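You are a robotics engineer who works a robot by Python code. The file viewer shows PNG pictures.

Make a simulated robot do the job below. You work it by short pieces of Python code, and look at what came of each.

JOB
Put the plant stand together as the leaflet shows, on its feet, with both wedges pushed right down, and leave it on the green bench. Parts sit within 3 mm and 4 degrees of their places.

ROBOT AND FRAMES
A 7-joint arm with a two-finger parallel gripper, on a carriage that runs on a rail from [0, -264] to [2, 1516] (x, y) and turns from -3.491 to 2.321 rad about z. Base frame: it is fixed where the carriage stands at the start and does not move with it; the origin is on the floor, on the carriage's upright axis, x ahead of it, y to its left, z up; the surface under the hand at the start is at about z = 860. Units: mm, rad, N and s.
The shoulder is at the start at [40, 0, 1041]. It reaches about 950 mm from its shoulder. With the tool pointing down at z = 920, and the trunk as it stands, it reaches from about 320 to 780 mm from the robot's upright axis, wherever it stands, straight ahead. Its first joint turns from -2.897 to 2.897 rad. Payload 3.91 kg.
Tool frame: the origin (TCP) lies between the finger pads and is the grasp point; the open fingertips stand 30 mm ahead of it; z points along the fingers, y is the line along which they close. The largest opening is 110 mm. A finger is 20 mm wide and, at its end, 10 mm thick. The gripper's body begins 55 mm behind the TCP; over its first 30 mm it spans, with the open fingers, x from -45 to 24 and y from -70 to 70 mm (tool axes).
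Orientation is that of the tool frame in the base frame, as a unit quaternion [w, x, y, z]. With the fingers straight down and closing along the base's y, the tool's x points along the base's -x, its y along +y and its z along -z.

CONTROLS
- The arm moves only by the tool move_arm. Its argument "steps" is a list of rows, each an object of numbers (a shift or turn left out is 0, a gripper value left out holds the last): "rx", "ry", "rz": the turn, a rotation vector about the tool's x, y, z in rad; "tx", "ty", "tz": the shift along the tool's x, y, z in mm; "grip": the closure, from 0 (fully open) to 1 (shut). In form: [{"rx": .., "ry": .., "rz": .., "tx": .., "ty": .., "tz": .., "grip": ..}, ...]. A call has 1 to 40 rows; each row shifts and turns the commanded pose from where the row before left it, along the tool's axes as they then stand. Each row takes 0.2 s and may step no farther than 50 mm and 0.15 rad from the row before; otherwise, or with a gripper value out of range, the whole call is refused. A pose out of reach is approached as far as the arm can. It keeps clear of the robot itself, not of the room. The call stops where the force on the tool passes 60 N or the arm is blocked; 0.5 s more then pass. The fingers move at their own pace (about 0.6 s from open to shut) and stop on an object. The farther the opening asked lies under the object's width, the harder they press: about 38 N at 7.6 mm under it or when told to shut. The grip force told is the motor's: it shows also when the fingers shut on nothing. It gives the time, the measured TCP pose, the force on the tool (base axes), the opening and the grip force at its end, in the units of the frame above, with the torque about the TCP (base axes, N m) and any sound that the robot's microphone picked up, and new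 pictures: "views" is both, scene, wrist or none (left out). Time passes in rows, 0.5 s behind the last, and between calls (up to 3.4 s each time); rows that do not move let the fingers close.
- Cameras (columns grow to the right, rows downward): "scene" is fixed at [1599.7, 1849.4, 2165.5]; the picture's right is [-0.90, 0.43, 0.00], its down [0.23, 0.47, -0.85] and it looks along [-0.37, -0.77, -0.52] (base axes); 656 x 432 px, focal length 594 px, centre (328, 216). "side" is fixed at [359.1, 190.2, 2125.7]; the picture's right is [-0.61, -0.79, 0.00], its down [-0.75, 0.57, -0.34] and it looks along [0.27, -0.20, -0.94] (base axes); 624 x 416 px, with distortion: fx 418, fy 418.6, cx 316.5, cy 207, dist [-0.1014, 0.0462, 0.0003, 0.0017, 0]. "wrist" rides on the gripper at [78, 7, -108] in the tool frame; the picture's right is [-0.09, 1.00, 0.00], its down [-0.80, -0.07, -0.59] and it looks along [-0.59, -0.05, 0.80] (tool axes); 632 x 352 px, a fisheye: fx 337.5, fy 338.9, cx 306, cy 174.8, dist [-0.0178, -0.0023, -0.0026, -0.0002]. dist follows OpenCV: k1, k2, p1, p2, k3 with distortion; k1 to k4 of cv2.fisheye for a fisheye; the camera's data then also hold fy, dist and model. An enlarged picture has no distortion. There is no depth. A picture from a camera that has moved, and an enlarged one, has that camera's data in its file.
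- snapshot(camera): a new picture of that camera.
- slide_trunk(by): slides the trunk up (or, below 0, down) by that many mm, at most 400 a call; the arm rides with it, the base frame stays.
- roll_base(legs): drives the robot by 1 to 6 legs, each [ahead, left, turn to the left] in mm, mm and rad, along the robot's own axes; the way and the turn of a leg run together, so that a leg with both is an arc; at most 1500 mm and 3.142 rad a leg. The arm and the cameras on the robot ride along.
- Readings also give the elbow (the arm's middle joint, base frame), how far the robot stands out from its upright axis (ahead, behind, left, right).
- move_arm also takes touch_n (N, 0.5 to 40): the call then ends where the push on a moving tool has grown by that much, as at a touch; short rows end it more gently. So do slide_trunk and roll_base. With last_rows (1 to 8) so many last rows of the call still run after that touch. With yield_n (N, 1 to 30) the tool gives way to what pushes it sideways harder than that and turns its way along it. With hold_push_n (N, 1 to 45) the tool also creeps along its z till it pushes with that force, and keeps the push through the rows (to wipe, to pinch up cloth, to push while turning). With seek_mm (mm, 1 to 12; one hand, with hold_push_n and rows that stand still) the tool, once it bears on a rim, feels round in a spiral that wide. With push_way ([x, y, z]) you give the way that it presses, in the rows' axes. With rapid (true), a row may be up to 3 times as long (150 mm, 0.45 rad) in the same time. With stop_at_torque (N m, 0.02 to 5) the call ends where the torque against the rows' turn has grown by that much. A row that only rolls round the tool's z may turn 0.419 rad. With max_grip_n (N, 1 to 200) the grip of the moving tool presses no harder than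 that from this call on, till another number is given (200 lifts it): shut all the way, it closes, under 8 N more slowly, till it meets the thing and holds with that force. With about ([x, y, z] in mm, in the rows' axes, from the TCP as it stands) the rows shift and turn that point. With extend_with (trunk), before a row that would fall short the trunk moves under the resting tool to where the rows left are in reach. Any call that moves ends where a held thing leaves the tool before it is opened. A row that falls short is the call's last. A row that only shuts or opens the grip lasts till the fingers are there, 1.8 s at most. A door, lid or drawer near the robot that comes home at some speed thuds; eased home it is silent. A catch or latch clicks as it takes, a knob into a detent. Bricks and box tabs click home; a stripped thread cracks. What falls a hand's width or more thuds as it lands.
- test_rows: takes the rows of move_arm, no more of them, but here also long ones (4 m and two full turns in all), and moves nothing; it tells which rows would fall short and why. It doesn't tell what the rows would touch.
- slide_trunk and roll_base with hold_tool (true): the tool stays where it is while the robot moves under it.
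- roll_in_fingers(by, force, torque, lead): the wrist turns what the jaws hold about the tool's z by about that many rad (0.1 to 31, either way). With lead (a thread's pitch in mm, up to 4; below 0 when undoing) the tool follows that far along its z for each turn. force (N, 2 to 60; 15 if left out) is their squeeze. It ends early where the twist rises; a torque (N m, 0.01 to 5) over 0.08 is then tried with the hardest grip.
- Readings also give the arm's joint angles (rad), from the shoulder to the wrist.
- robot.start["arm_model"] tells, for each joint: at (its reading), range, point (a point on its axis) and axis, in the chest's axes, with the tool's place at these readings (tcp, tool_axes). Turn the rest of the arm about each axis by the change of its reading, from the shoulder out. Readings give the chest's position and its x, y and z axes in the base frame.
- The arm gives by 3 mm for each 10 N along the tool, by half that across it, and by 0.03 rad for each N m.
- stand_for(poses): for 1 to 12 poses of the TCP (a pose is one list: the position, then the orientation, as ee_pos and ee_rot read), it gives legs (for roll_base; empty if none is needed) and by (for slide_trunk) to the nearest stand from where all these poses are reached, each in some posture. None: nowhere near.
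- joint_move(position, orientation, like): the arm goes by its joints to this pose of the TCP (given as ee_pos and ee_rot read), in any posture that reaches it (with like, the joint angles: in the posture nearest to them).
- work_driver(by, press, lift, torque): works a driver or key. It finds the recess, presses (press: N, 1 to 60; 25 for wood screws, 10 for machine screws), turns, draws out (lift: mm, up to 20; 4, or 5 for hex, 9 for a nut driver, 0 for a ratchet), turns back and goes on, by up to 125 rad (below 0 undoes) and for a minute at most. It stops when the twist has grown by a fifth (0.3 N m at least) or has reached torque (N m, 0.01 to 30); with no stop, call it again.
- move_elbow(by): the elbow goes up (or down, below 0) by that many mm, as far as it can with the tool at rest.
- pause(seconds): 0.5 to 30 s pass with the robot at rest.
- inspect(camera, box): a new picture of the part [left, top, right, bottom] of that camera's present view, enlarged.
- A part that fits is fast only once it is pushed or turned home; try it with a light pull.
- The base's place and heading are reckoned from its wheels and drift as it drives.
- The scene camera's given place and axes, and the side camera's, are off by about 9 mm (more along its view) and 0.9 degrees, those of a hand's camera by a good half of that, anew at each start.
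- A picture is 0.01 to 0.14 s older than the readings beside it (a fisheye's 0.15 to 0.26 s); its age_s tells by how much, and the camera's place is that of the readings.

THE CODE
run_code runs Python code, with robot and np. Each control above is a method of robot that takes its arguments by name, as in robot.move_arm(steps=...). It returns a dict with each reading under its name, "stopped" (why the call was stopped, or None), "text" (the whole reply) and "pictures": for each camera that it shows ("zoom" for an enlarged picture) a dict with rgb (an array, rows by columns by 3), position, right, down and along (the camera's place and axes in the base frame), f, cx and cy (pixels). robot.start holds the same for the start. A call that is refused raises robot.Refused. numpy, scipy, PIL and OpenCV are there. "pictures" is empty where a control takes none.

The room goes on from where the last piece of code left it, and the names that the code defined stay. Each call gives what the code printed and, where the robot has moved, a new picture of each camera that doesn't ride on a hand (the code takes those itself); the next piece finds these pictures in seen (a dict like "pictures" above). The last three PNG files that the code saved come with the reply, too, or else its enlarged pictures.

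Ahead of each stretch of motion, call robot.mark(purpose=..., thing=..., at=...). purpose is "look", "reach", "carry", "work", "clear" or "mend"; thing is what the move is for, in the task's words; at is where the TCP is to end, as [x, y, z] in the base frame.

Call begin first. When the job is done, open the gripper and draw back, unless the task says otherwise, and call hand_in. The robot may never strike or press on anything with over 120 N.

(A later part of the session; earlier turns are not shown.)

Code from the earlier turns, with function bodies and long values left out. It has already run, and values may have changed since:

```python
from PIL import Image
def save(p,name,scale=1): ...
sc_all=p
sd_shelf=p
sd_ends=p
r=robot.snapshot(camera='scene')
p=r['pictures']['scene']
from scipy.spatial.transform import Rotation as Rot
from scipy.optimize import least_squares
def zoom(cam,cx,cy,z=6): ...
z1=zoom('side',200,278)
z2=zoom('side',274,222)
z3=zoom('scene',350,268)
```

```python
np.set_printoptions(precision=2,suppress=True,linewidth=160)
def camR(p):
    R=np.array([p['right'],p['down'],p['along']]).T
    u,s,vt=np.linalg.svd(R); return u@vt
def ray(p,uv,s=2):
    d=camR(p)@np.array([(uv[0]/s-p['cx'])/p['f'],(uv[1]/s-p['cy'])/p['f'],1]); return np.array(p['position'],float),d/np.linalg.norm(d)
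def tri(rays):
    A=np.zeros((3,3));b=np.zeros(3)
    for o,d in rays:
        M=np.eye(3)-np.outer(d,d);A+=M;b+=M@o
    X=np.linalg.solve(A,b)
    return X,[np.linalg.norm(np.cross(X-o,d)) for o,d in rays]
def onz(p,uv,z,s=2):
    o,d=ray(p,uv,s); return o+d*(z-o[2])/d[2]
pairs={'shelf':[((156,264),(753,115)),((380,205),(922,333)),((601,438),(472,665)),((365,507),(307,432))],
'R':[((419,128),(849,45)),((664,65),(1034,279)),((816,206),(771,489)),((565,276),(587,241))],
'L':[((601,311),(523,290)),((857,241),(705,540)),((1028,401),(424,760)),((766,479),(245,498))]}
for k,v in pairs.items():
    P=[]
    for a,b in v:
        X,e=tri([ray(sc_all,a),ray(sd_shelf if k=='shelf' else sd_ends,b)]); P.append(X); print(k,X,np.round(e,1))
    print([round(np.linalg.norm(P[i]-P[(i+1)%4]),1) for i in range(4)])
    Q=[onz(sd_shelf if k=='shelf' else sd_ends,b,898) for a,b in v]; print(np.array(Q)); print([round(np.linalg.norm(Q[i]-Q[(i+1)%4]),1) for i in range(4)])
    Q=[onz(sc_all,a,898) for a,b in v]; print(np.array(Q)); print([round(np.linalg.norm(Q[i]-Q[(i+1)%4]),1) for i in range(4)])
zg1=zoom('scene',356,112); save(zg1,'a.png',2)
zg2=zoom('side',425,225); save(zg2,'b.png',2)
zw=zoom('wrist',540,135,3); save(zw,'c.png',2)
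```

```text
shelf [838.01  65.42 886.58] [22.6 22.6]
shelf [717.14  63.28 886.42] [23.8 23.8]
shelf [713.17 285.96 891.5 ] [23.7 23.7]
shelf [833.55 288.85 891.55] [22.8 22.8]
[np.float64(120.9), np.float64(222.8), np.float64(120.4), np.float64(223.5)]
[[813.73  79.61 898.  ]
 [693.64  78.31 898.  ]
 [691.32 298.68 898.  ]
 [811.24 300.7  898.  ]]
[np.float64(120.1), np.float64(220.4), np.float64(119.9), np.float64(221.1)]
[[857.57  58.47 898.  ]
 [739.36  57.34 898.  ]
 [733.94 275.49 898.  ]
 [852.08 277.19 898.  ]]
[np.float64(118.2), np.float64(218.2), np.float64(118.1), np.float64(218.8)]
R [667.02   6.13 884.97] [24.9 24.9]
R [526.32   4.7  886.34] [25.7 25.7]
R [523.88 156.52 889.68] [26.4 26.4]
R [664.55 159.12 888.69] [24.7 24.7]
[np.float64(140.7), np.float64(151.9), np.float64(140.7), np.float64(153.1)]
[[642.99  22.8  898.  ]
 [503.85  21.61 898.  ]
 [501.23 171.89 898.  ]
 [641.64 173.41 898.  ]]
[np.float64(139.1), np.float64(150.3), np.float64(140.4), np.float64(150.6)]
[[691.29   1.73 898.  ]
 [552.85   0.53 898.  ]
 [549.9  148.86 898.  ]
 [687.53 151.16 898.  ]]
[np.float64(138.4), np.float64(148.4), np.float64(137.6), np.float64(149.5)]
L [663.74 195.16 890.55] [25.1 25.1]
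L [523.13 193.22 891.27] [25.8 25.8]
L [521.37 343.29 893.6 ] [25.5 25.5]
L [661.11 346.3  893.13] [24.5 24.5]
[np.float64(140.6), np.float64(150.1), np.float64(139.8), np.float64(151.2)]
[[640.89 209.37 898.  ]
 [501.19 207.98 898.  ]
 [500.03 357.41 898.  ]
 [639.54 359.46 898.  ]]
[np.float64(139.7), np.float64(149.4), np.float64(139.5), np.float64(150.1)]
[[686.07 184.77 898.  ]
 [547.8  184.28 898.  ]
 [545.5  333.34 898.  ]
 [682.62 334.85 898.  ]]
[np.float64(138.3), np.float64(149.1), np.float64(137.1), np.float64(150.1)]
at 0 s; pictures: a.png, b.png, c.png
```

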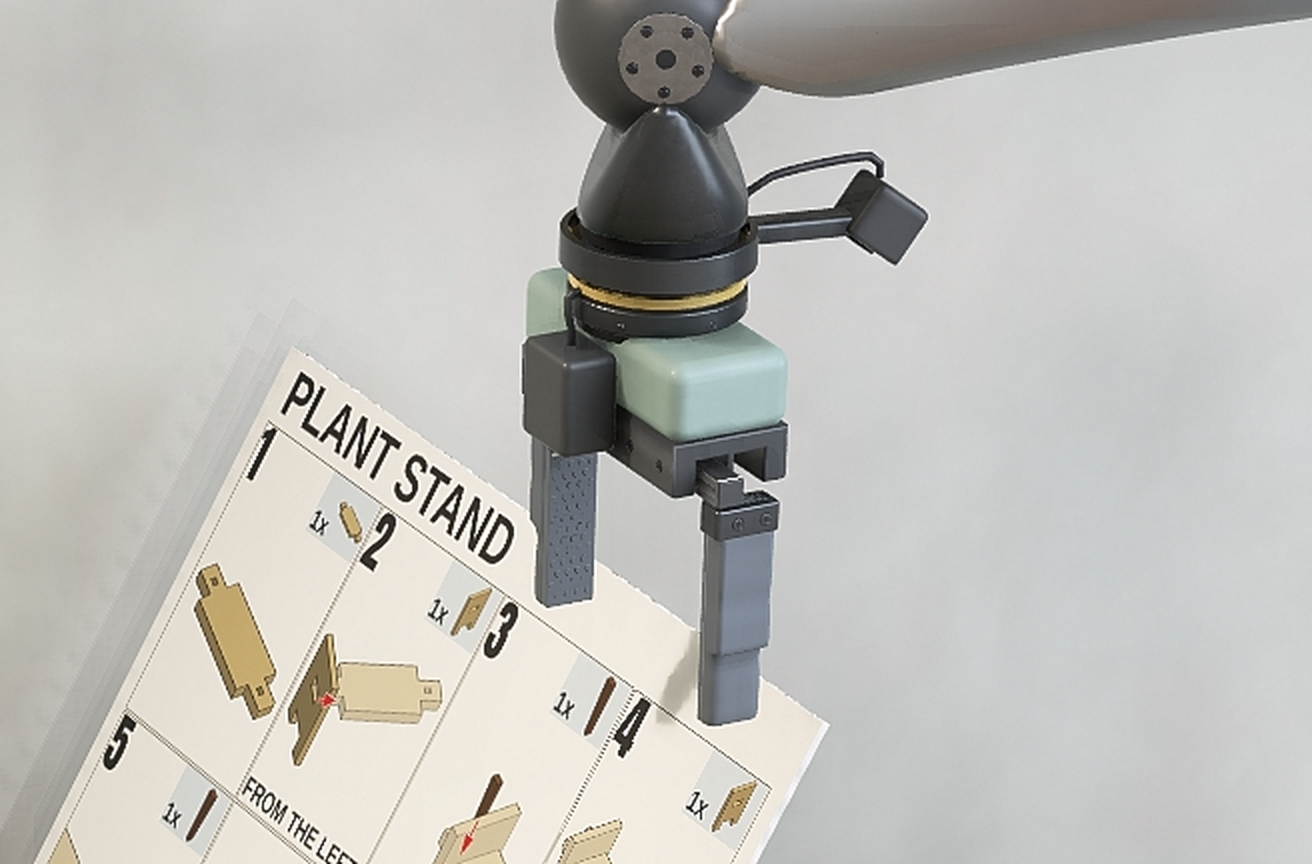

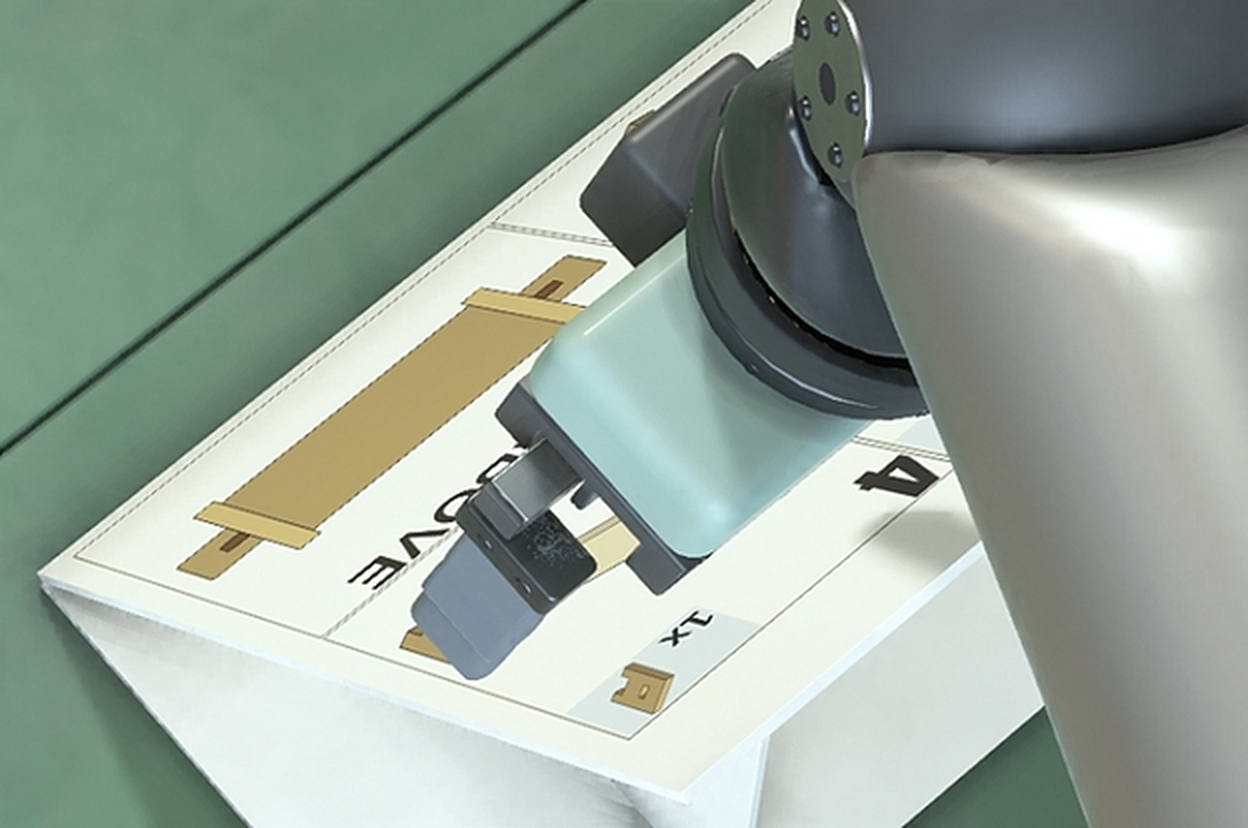

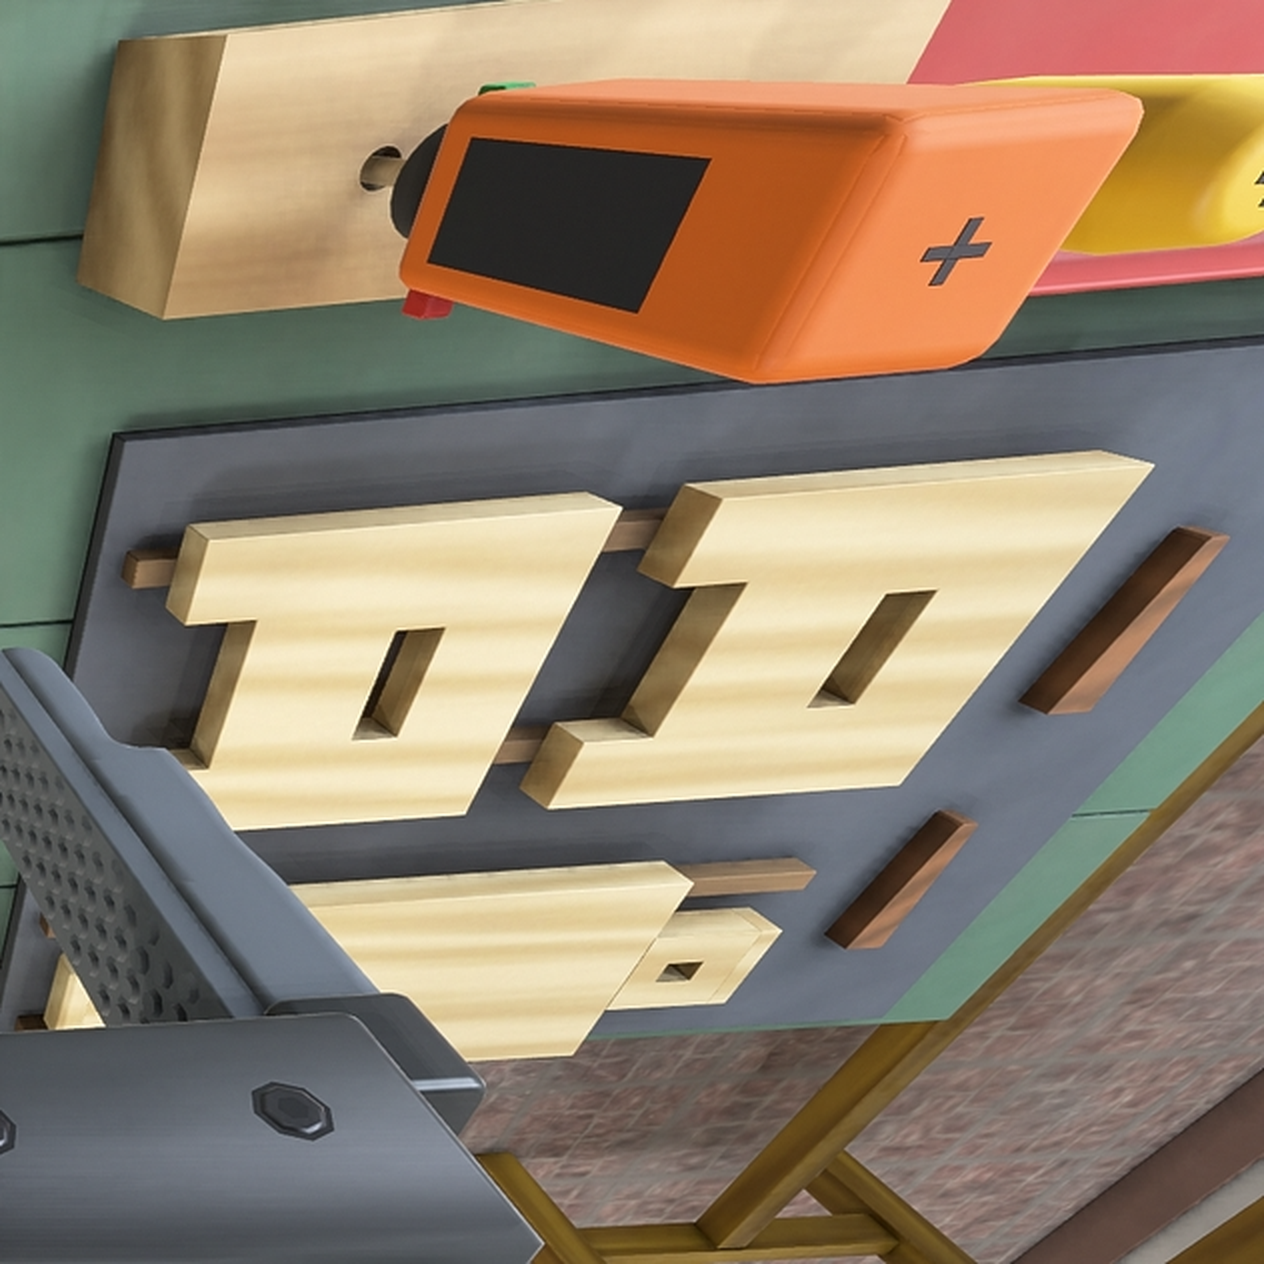

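```python
zw1=zoom('wrist',190,170,4); save(zw1,'a.png',1.5)
zw2=zoom('wrist',445,155,4); save(zw2,'b.png',1.5)
zs3=zoom('side',190,325); save(zs3,'c.png',2)
for z in (zw,zw1,zw2): print(z['rgb'].shape,{k:v for k,v in z.items() if k!='rgb'})
print(robot.start['ee_pos'],robot.start['ee_rot'])
import os,glob; print(os.listdir('.'))
```

```text
(632, 632, 3) {'position': array([ 332.7, -202.2, 1282.4]), 'right': array([0.09, 1.  , 0.  ]), 'down': array([ 0.8 , -0.07,  0.59]), 'along': array([ 0.59, -0.05, -0.8 ]), 'f': 522.8, 'cx': -211.1, 'cy': 419.8, 'age_s': 0.185, 'cam': 'wrist'}
(632, 632, 3) {'position': array([ 332.7, -202.2, 1282.4]), 'right': array([0.09, 1.  , 0.  ]), 'down': array([ 0.8 , -0.07,  0.59]), 'along': array([ 0.59, -0.05, -0.8 ]), 'f': 1142.7, 'cx': 757.4, 'cy': 334.7, 'age_s': 0.185, 'cam': 'wrist'}
(632, 632, 3) {'position': array([ 332.7, -202.2, 1282.4]), 'right': array([0.09, 1.  , 0.  ]), 'down': array([ 0.8 , -0.07,  0.59]), 'along': array([ 0.59, -0.05, -0.8 ]), 'f': 1062.8, 'cx': -191.5, 'cy': 390.9, 'age_s': 0.185, 'cam': 'wrist'}
[410.0, -209.3, 1174.1] [-0.001, 0.0, 1.0, 0.0]
['now.json', '.link', '.new', 'a.png', '.mark', 'c.png', '.shown', 'printed.txt', 'pics', 'b.png']
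at 0 s; pictures: a.png, b.png, c.png
```

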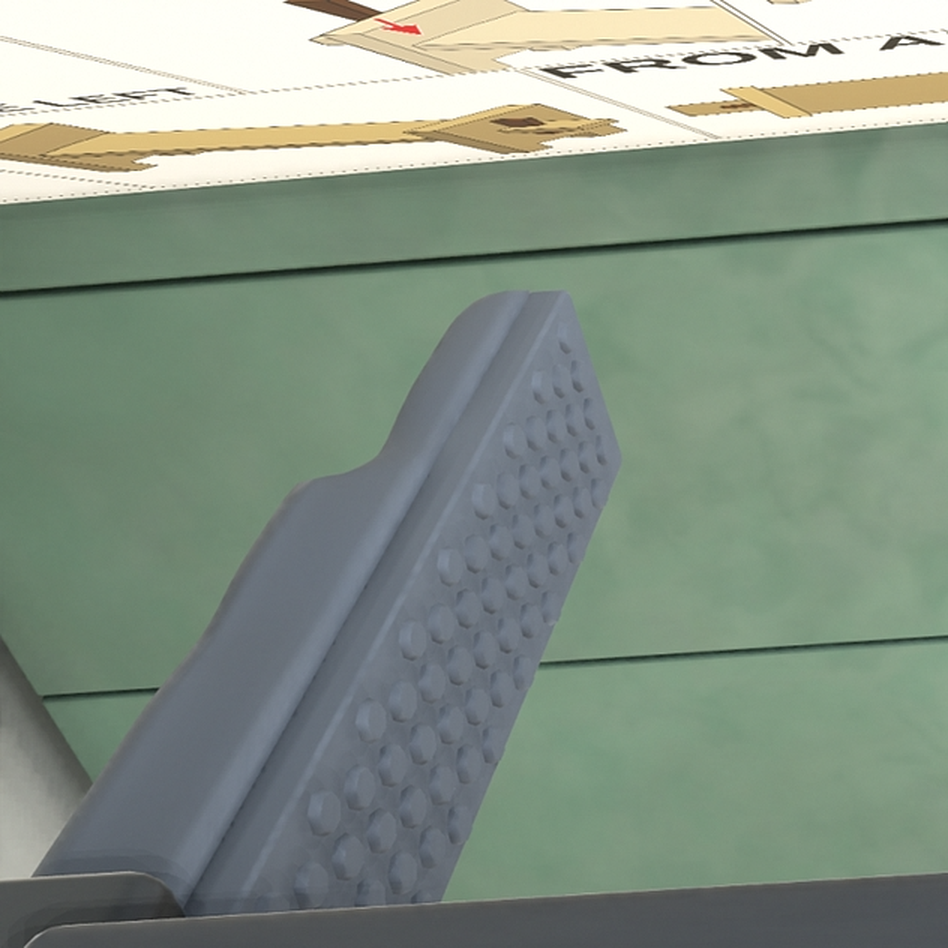

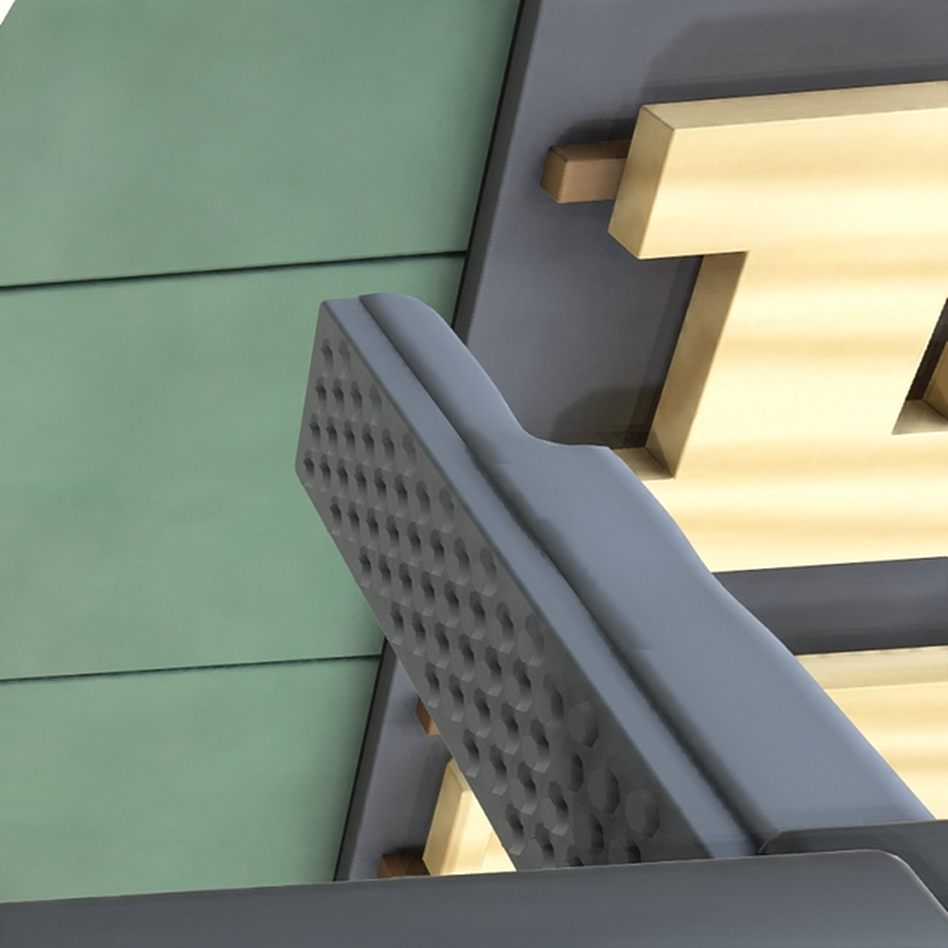

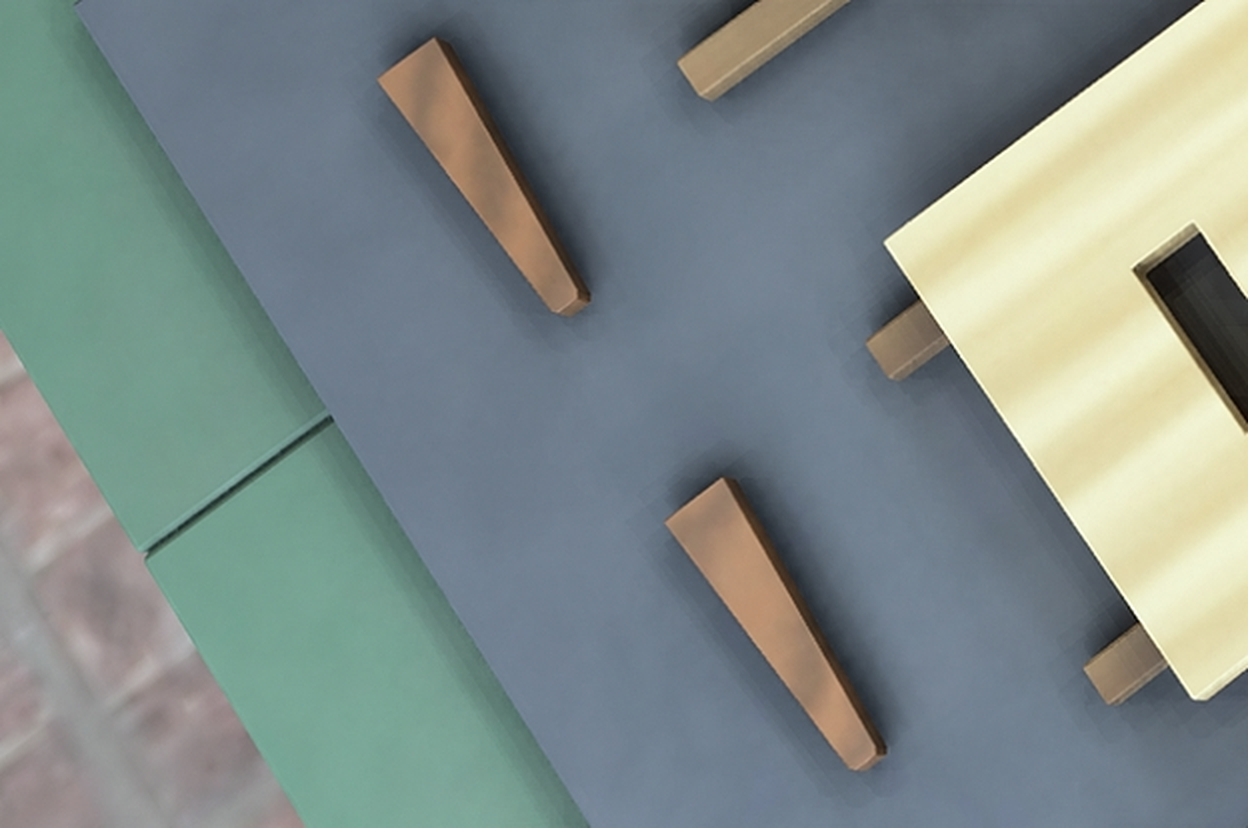

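```python
def q2R(q): return Rot.from_quat([q[1],q[2],q[3],q[0]]).as_matrix()
def R2q(R):
    q=Rot.from_matrix(R).as_quat(); return [float(q[3]),float(q[0]),float(q[1]),float(q[2])]
def rv(v): return Rot.from_rotvec(v).as_matrix()
Rx=lambda a:rv([a,0,0]); Ry=lambda a:rv([0,a,0]); Rz=lambda a:rv([0,0,a])
S0=robot.start
T0=(np.array(S0['ee_pos']),q2R(S0['ee_rot']))
sc_all['cam']='scene'; sd_shelf['cam']='side'; sd_ends['cam']='side'
for z in (zw,zw1,zw2): z['tool']=T0
def campose(p,P):
    R=camR(p); o=np.array(p['position'],float); c=P[p['cam']]
    o2=o+R@c[:3]; R2=R@rv(np.radians(c[3:]))
    if p['cam']=='wrist' and p.get('ep') in P:
        o2=o2+P[p['ep']][:3]
    return o2,R2
def proj(p,X,P):
    o,R=campose(p,P); Y=(np.atleast_2d(X)-o)@R
    return np.c_[p['f']*Y[:,0]/Y[:,2]+p['cx'],p['f']*Y[:,1]/Y[:,2]+p['cy']]
def rayc(p,uv,P,s=2):
    o,R=campose(p,P); d=R@np.array([(uv[0]/s-p['cx'])/p['f'],(uv[1]/s-p['cy'])/p['f'],1]); return o,d/np.linalg.norm(d)
def onzc(p,uv,z,P,s=2):
    o,d=rayc(p,uv,P,s); return o+d*(z-o[2])/d[2]
def solve(P0,free,fun,loss='soft_l1'):
    keys=list(free); sizes=[np.size(P0[k]) for k in keys]
    def unpack(x):
        P=dict(P0);i=0
        for k,n in zip(keys,sizes):
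            P[k]=x[i:i+n] if np.ndim(P0[k]) else x[i]; i+=n
        return P
    x0=np.concatenate([np.atleast_1d(P0[k]).astype(float) for k in keys])
    s=least_squares(lambda x:fun(unpack(x)),x0,loss=loss,x_scale='jac',diff_step=None)
    try: sd=np.sqrt(np.diag(np.linalg.inv(s.jac.T@s.jac)))
    except: sd=np.full(len(x0),np.nan)
    U=unpack(sd)
    return unpack(s.x),{k:U[k] for k in keys},s
def flat(P,k,loc):  # part lying flat, loc z measured from its top face
    x,y,a=P[k]; return np.array([x,y,P['ztop']])+Rz(np.radians(a))@np.array(loc,float)
def E(k,u,v,bot=0):
    def f(P):
        U={'o':P['EW']/2,'n':P['NW']/2,'m':P['MW']/2}[u[1]]*(1 if u[0]=='+' else -1)
        V={'top':P['Etop'],'foot':-P['Efoot'],'notch':-P['Efoot']+P['ND'],'m+':P['MH']/2,'m-':-P['MH']/2}[v]
        return flat(P,k,[U,V,-bot*P['ET']])
    return f
def Sh(sx,sy,bot=0): return lambda P:flat(P,'S',[sx*P['SW']/2,sy*P['SL']/2,-bot*P['ST']])
def Tl(T,loc): return lambda P:T[0]+T[1]@np.array(loc,float)
OBS=[]
def ob(p,uv,f,s=2,sig=0.7): OBS.append((p,np.array(uv)/s,f,sig))
for (a,b),sg in zip(pairs['shelf'],[(1,-1),(-1,-1),(-1,1),(1,1)]): ob(sc_all,a,Sh(*sg)); ob(sd_shelf,b,Sh(*sg))
for k in 'RL':
    for (a,b),sg in zip(pairs[k],[('+o','foot'),('-o','foot'),('-o','top'),('+o','top')]): ob(sc_all,a,E(k,*sg)); ob(sd_ends,b,E(k,*sg))
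for uv,a in [((208,540),('-o','foot')),((622,506),('-o','top')),((467,813),('+o','top')),((186,626),('-n','foot')),((254,620),('-n','notch')),((207,768),('+n','notch')),((396,631),('-m','m-')),((445,628),('-m','m+')),((398,736),('+m','m+')),((354,740),('+m','m-')),((189,526),('-o','foot',1)),((588,492),('-o','top',1))]: ob(zw,uv,E('R',*a))
for uv,a in [((723,498),('-o','foot')),((1154,464),('-o','top')),((901,785),('+o','top')),((549,809),('+o','foot')),((674,588),('-n','foot')),((749,582),('-n','notch')),((647,736),('+n','notch')),((585,741),('+n','foot')),((885,594),('-m','m-')),((936,590),('-m','m+')),((852,704),('+m','m+')),((807,707),('+m','m-')),((687,484),('-o','foot',1)),((1103,450),('-o','top',1))]: ob(zw,uv,E('L',*a))
ob(zw,(693,884),Sh(-1,1)); ob(zw,(573,1055),Sh(1,1)); ob(zw,(664,861),Sh(-1,1,1))
for uv,f in [((384,357),Sh(1,1)),((384,402),Sh(1,1,1)),((725,257),Sh(-1,1)),((724,301),Sh(-1,1,1)),((965,316),E('L','+o','top')),((963,361),E('L','+o','top',1)),((726,74),E('L','+o','foot')),((820,47),E('L','+n','foot')),((862,90),E('L','+n','notch')),((1048,38),E('L','-n','notch')),((981,173),E('L','+m','m-')),((1116,132),E('L','-m','m-')),((1148,162),E('L','-m','m+')),((1010,203),E('L','+m','m+'))]: ob(z3,uv,f)
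for uv,f in [((601,117),Sh(1,1)),((857,481),Sh(-1,1)),((765,792),E('L','+o','top'))]: ob(z1,uv,f)
for uv,f in [((416,277),Sh(1,-1)),((687,625),Sh(-1,-1)),((975,647),E('R','+o','foot'))]: ob(z2,uv,f)
h=109.7/2
ob(zw1,(566,291),Tl(T0,[10,-h,30]),1.5,3); ob(zw1,(622,463),Tl(T0,[-10,-h,30]),1.5,3)
ob(zw2,(325,299),Tl(T0,[10,h,30]),1.5,3); ob(zw2,(295,469),Tl(T0,[-10,h,30]),1.5,3)
ob(zg1,(732,723),Tl(T0,[0,h+9,30]),2,2); ob(zg1,(570,603),Tl(T0,[0,-h,30]),2,1.5); ob(zg2,(438,648),Tl(T0,[0,h+9,29]),2,3)
P=dict(scene=np.zeros(6),side=np.zeros(6),wrist=np.zeros(6),ztop=898.,S=np.array([770,175,0.]),R=np.array([590,110,0.]),L=np.array([590,300,0.]),EW=140.,NW=75.,MW=51.,MH=21.,Etop=50.,Efoot=100.,ND=35.,ET=20.,SW=120.,SL=220.,ST=20.)
def priors(P):
    return np.r_[P['scene']/[6,6,10,.6,.6,.6],P['side']/[6,6,10,.6,.6,.6],P['wrist']/[3,3,5,.35,.35,.35]]
def resid(P):
    return np.r_[np.concatenate([(proj(p,f(P),P)[0]-uv)/sig for p,uv,f,sig in OBS]),priors(P)]
P,SD,s=solve(P,list(P),resid)
for k in P: print(k,np.round(P[k],2),np.round(SD[k],2))
print(np.round(s.fun[:-18].reshape(-1,2),1).T)
```

```text
scene [ 1.44 -0.01  3.42  0.2   1.48  0.43] [5.58 3.92 9.34 0.09 0.12 0.13]
side [ 1.92 -2.28  2.74 -0.53  0.5   0.57] [4.94 4.38 3.99 0.21 0.23 0.16]
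wrist [-5.54 -3.67 -1.55  0.2   0.44  0.04] [0.44 0.47 0.64 0.11 0.13 0.13]
ztop 900.66 1.34
S [738.14 183.56  -0.03] [1.68 1.78 0.17]
R [558.68 113.31  -0.01] [1.16 1.31 0.19]
L [559.01 298.3   -0.15] [1.53 1.96 0.17]
EW 138.82 0.55
NW 69.57 0.47
MW 50.22 0.39
MH 18.55 0.41
Etop 55.62 0.36
Efoot 93.85 0.45
ND 27.08 0.41
ET 16.11 0.41
SW 119.12 0.53
SL 219.23 0.88
ST 16.91 0.39
[[-0.  -0.2 -0.3  0.1  0.2  0.   0.2  0.4  0.7 -0.4 -0.9  0.6  0.6 -0.   0.6  0.3  0.9  0.5 -1.   0.6  0.5 -0.1  0.3  0.4  0.5  0.8 -0.8 -0.9  0.8  0.   0.2
  -0.3 -1.  -1.7 -0.6  0.5  0.6  0.7 -0.9 -0.9 -0.5 -1.9  3.3  0.4  0.8  0.2  1.2  0.  -0.7 -0.5  0.7 -0.1 -0.3 -0.4 -0.6  0.5  0.  -0.  -0.4  0.8  0.3  0.2
  -0.4 -0.6 -0.2 -0.9  0.5  0.4 -0.6 -0.3  0.5 -0.9 -0.6  0.2  0.5 -0.4  0.  -0.3 -0.1  0.7]
 [ 0.3  0.3 -0.2  0.6  0.2  1.5  0.4  0.3  0.   0.1 -0.2  0.6 -0.1 -0.4 -0.3  0.5  1.2 -0.3  0.4 -0.2 -0.1  1.   0.4  0.1  0.3  0.2  0.8 -0.2  0.1  0.9  0.
  -0.5  0.4 -0.1 -0.4  0.1  0.2 -0.2 -0.5 -0.4 -0.5 -0.2  0.8  0.5 -0.3 -0.2 -0.3 -0.1  0.2  0.6 -1.   0.2 -0.1 -0.2 -0.2 -0.5 -0.1  0.1 -1.5  0.2  0.8 -0.2
  -0.6 -0.2  0.9  0.5 -0.2 -0.  -0.6 -0.7 -0.1 -0.8  0.2 -1.2  0.5 -0.8  1.1 -0.6 -0.2 -0.4]]
at 0 s; pictures: none, as the robot has not moved
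```

```python
zt=P['ztop']
def show(name,p,pts,z,s=2):
    print(name); print(np.array([onzc(p,uv,z,P,s) for uv in pts]).round(1))
def t3(name,*obs):
    X,e=tri([rayc(p,uv,P,s) for p,uv,s in obs]); print(name,X.round(1),np.round(e,1)); return X
show('tenon+ side: root+,root-,chamf+,chamf-,tip+,tip-',z1,[(671,222),(776,374),(509,340),(620,498),(473,372),(570,519)],zt)
show('hole+',z1,[(605,353),(661,313),(688,351),(634,393)],zt)
show('tenon+ scene',z3,[(484,328),(628,286),(560,414),(706,370),(584,438),(719,396)],zt)
show('hole+ scene',z3,[(561,337),(599,325),(626,355),(588,367)],zt)
show('tenon- side',z2,[(496,374),(607,520),(651,266),(763,408),(682,245),(790,381)],zt)
show('hole-',z2,[(583,395),(637,357),(665,394),(612,432)],zt)
t3('tip+ x+ top',(z1,(473,372),2),(z3,(584,438),2)); t3('tip+ x- top',(z1,(570,519),2),(z3,(719,396),2))
t3('wedge1 head y+',(zs3,(377,79),2),(z3,(757,621),2)); t3('wedge1 head y-',(zs3,(435,38),2),(z3,(727,591),2))
t3('wedge2 head y+',(zs3,(665,523),2),(z3,(1163,492),2)); t3('wedge2 head y-',(zs3,(724,477),2),(z3,(1130,463),2))
t3('batten top',(z1,(388,361),2),(z3,(547,535),2)); t3('batten top',(z1,(552,607),2),(z3,(780,463),2)); t3('batten top',(zs3,(866,344),2),(z3,(1034,386),2))
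t3('mat corner x+y+',(zs3,(76,4),2),(z3,(640,832),2)); t3('mat corner x+y-',(z2,(629,91),2),(sc_all,(50,247),2)); t3('mat x-y-',(sd_ends,(1113,311),2),(zw,(121,441),2))
t3('seam at bench end',(zs3,(146,553),2),(zw,(1156,812),2))
t3('driver top',(zw,(956,251),2),(sd_ends,(1245,448),2))
sdfull=robot.snapshot(camera='side')['pictures']['side']
za=zoom('side',440,220,2.2); save(za,'a.png',2)
zb=zoom('scene',320,170,3); save(zb,'b.png',2)
zc=zoom('wrist',575,200,6); save(zc,'c.png',2); zc['tool']=T0
```

```text
tenon+ side: root+,root-,chamf+,chamf-,tip+,tip-
[[763.4 294.  900.7]
 [713.8 294.3 900.7]
 [763.1 343.3 900.7]
 [711.7 342.8 900.7]
 [761.8 354.9 900.7]
 [715.  355.6 900.7]]
hole+
[[745.2 325.8 900.7]
 [745.  308.9 900.7]
 [732.5 308.8 900.7]
 [732.  325.5 900.7]]
tenon+ scene
[[763.5 293.5 900.7]
 [713.4 293.7 900.7]
 [763.6 342.9 900.7]
 [713.4 342.8 900.7]
 [762.9 356.7 900.7]
 [716.3 356.2 900.7]]
hole+ scene
[[744.6 308.1 900.7]
 [731.3 307.8 900.7]
 [731.4 325.2 900.7]
 [744.7 325.5 900.7]]
tenon- side
[[763.1  73.1 900.7]
 [713.3  73.6 900.7]
 [762.2  23.6 900.7]
 [712.8  23.8 900.7]
 [761.9  13.8 900.7]
 [714.4  13.8 900.7]]
hole-
[[744.5  58.6 900.7]
 [744.2  41.4 900.7]
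 [731.5  41.6 900.7]
 [731.7  58.6 900.7]]
tip+ x+ top [762.1 355.2 899.4] [0.1 0.1]
tip+ x- top [715.5 355.5 899.8] [0.3 0.3]
wedge1 head y+ [748.6 437.5 883.2] [0. 0.]
wedge1 head y- [748.7 420.1 882.2] [0.1 0.1]
wedge2 head y+ [608.6 437.8 883.4] [0.2 0.2]
wedge2 head y- [609.  420.1 882.5] [0.3 0.3]
batten top [783.7 373.2 882.7] [0.1 0.1]
batten top [704.2 373.5 883.1] [0.1 0.1]
batten top [614.4 373.7 882.6] [0.4 0.4]
mat corner x+y+ [818.  492.7 870.7] [0.5 0.5]
mat corner x+y- [817.4  -6.  869.7] [0.7 0.7]
mat x-y- [459.7  -4.9 866.9] [0.5 0.5]
seam at bench end [688.7 551.4 860.9] [0. 0.]
driver top [ 371.6   21.8 1084. ] [0. 0.]
at 0 s; pictures: a.png, b.png, c.png
```

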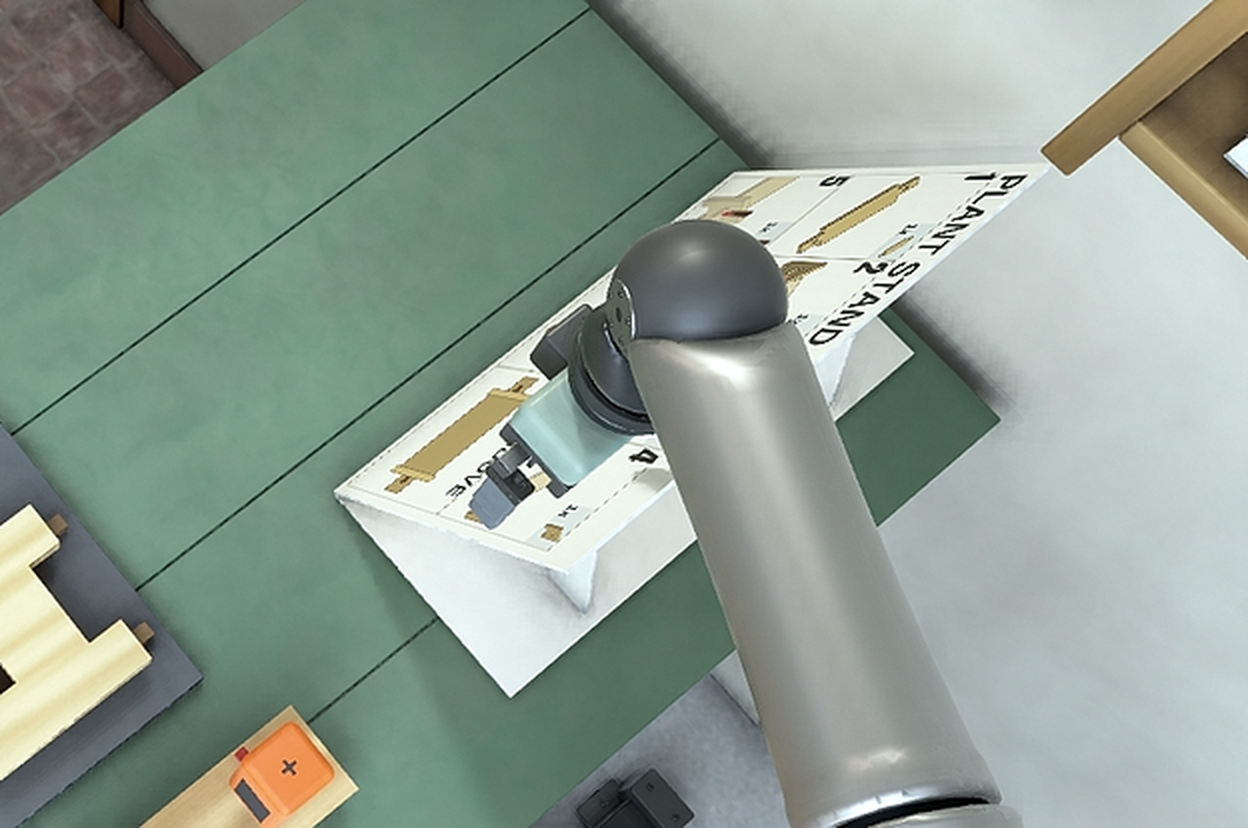

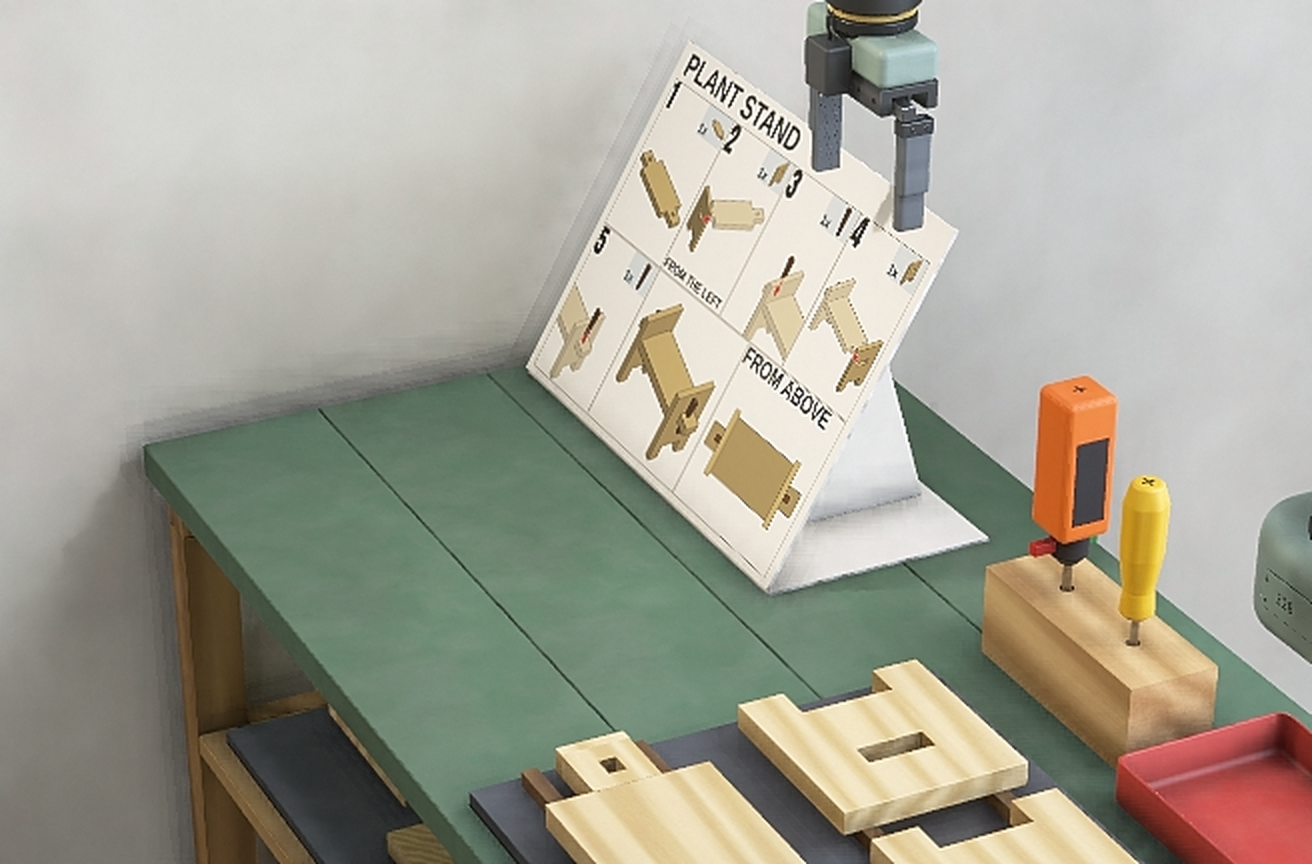

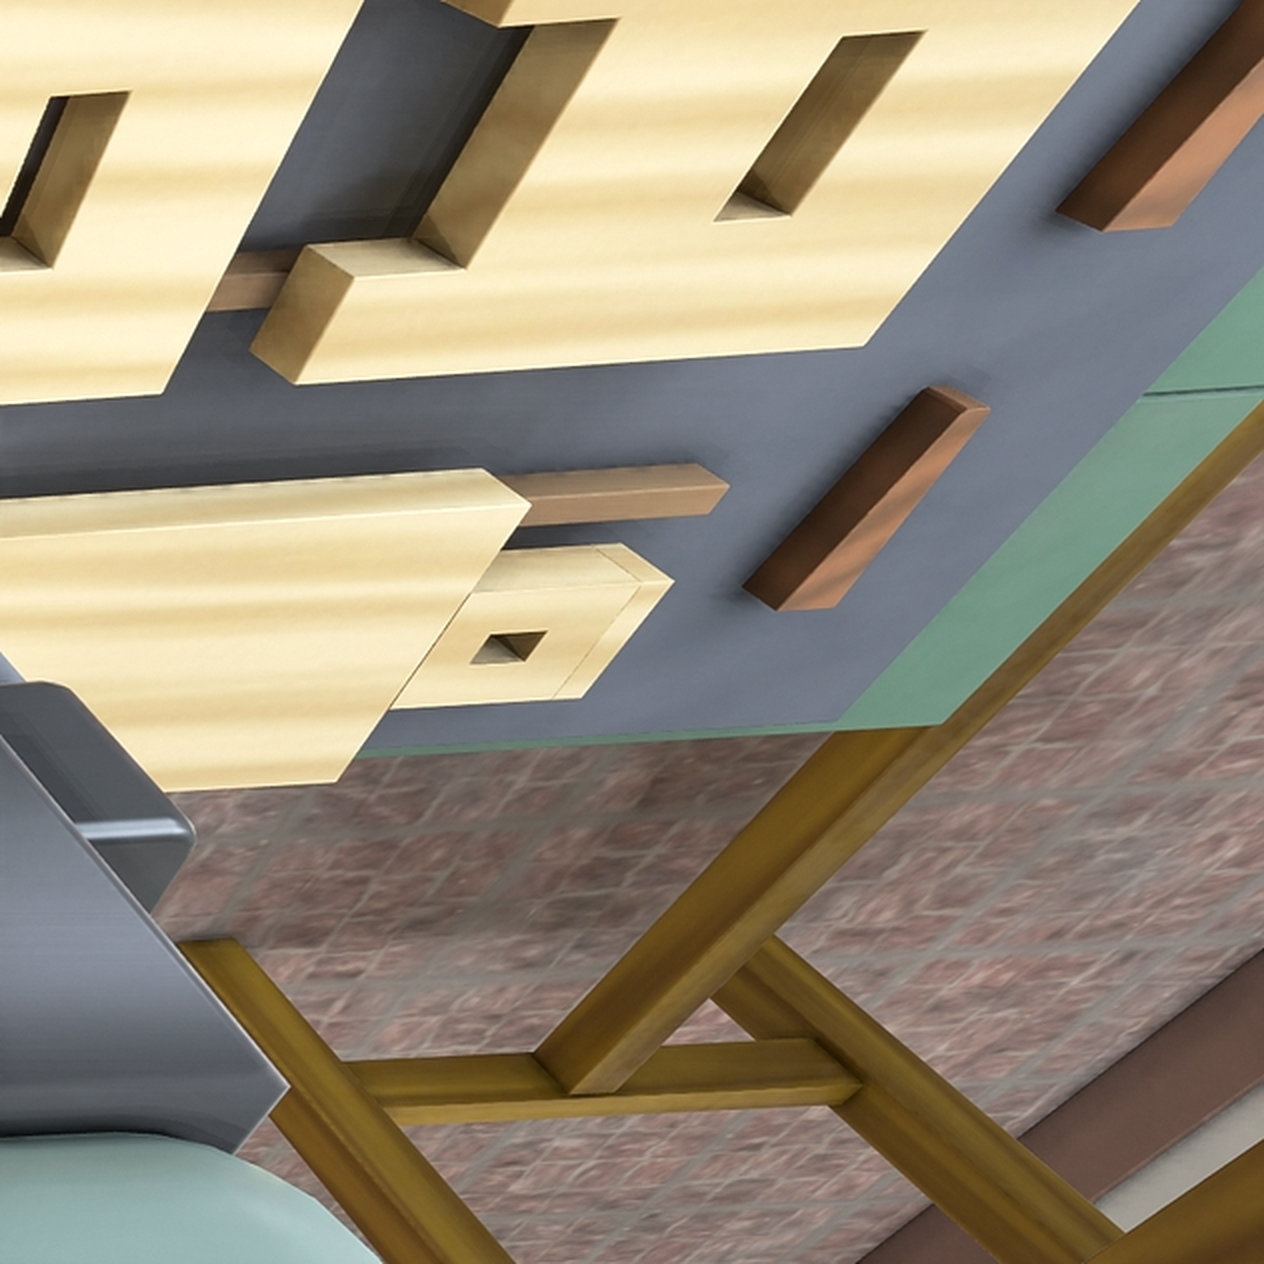

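```python
t3('leaf front y+',(za,(336,495),2),(zb,(770,594),2)); t3('leaf front y-',(za,(735,172),2),(zb,(527,368),2))
t3('leaf top y+',(za,(570,570),2),(zb,(957,231),2)); t3('leaf top y-',(za,(1050,166),2),(zb,(693,41),2)); t3('leaf back y+',(za,(511,696),2),(zb,(989,538),2))
t3('block',(za,(290,706),2),(zb,(986,568),2))
print('bench far corner',onzc(zb,(146,446),860,P),onzc(zc,(943,722),860,P))
show('wedge1',zs3,[(377,79),(435,38),(578,294),(553,311)],882.7)
show('wedge2',zs3,[(665,523),(724,477),(875,748),(849,768)],882.7)
show('wedge1 scene',z3,[(757,621),(727,591),(968,525),(980,537)],882.7)
t3('w1 bottom',(z3,(727,619),2),(zc,(743,588),2)); t3('w1 top',(z3,(727,591),2),(zc,(779,610),2)); t3('w1 top2',(z3,(757,621),2),(zc,(836,607),2));t3('w1 tip',(z3,(980,537),2),(zc,(990,408),2)); t3('w1 tip b',(z3,(968,525),2),(zc,(968,409),2))
show('batten ends R',z2,[(1056,673),(1082,708)],882.7); show('batten ends R2',sd_ends,[(1024,225),(1039,243)],882.7); show('shelf battens -y',z2,[(668,187),(694,218),(847,412),(874,446)],882.7)
def crop(p,box,name,k):
    im=Image.fromarray(p['rgb']).crop(box); im=im.resize((im.width*k,im.height*k),Image.BICUBIC); im.save(name)
crop(z1,(290,145,360,205),'a.png',14); crop(z2,(280,168,350,228),'b.png',14); crop(zs3,(250,110,320,170),'c.png',14)
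```

```text
leaf front y+ [ 502.7 -169.7  859.7] [0.3 0.3]
leaf front y- [ 507.8 -590.   862.2] [0.5 0.5]
leaf top y+ [ 354.8 -173.1 1121.3] [0.8 0.8]
leaf top y- [ 357.6 -587.3 1123.8] [0.6 0.6]
leaf back y+ [ 313.3 -171.3  860.3] [0.1 0.1]
block [403.2 -30.6 926.8] [0.6 0.6]
bench far corner [ 836.76 -600.24  860.  ] [835.06 550.44 860.  ]
wedge1
[[748.7 437.5 882.7]
 [748.5 420.1 882.7]
 [670.  425.3 882.7]
 [670.4 432.7 882.7]]
wedge2
[[608.5 438.1 882.7]
 [608.8 420.3 882.7]
 [530.7 425.7 882.7]
 [530.8 433.4 882.7]]
wedge1 scene
[[748.2 437.  882.7]
 [749.1 420.6 882.7]
 [669.1 424.8 882.7]
 [669.  431.4 882.7]]
w1 bottom [748.6 420.1 871.8] [0.1 0.1]
w1 top [748.8 420.7 882.6] [0.3 0.3]
w1 top2 [748.4 437.6 883.2] [0.2 0.2]
w1 tip [669.3 431.8 883.1] [0.1 0.1]
w1 tip b [669.3 425.3 883.1] [0.2 0.2]
batten ends R
[[613.5   4.4 882.7]
 [602.    4.8 882.7]]
batten ends R2
[[514.    5.1 882.7]
 [503.2   4.8 882.7]]
shelf battens -y
[[783.4   4.4 882.7]
 [772.    4.2 882.7]
 [703.4   4.6 882.7]
 [691.6   4.6 882.7]]
at 0 s; pictures: a.png, b.png, c.png
```

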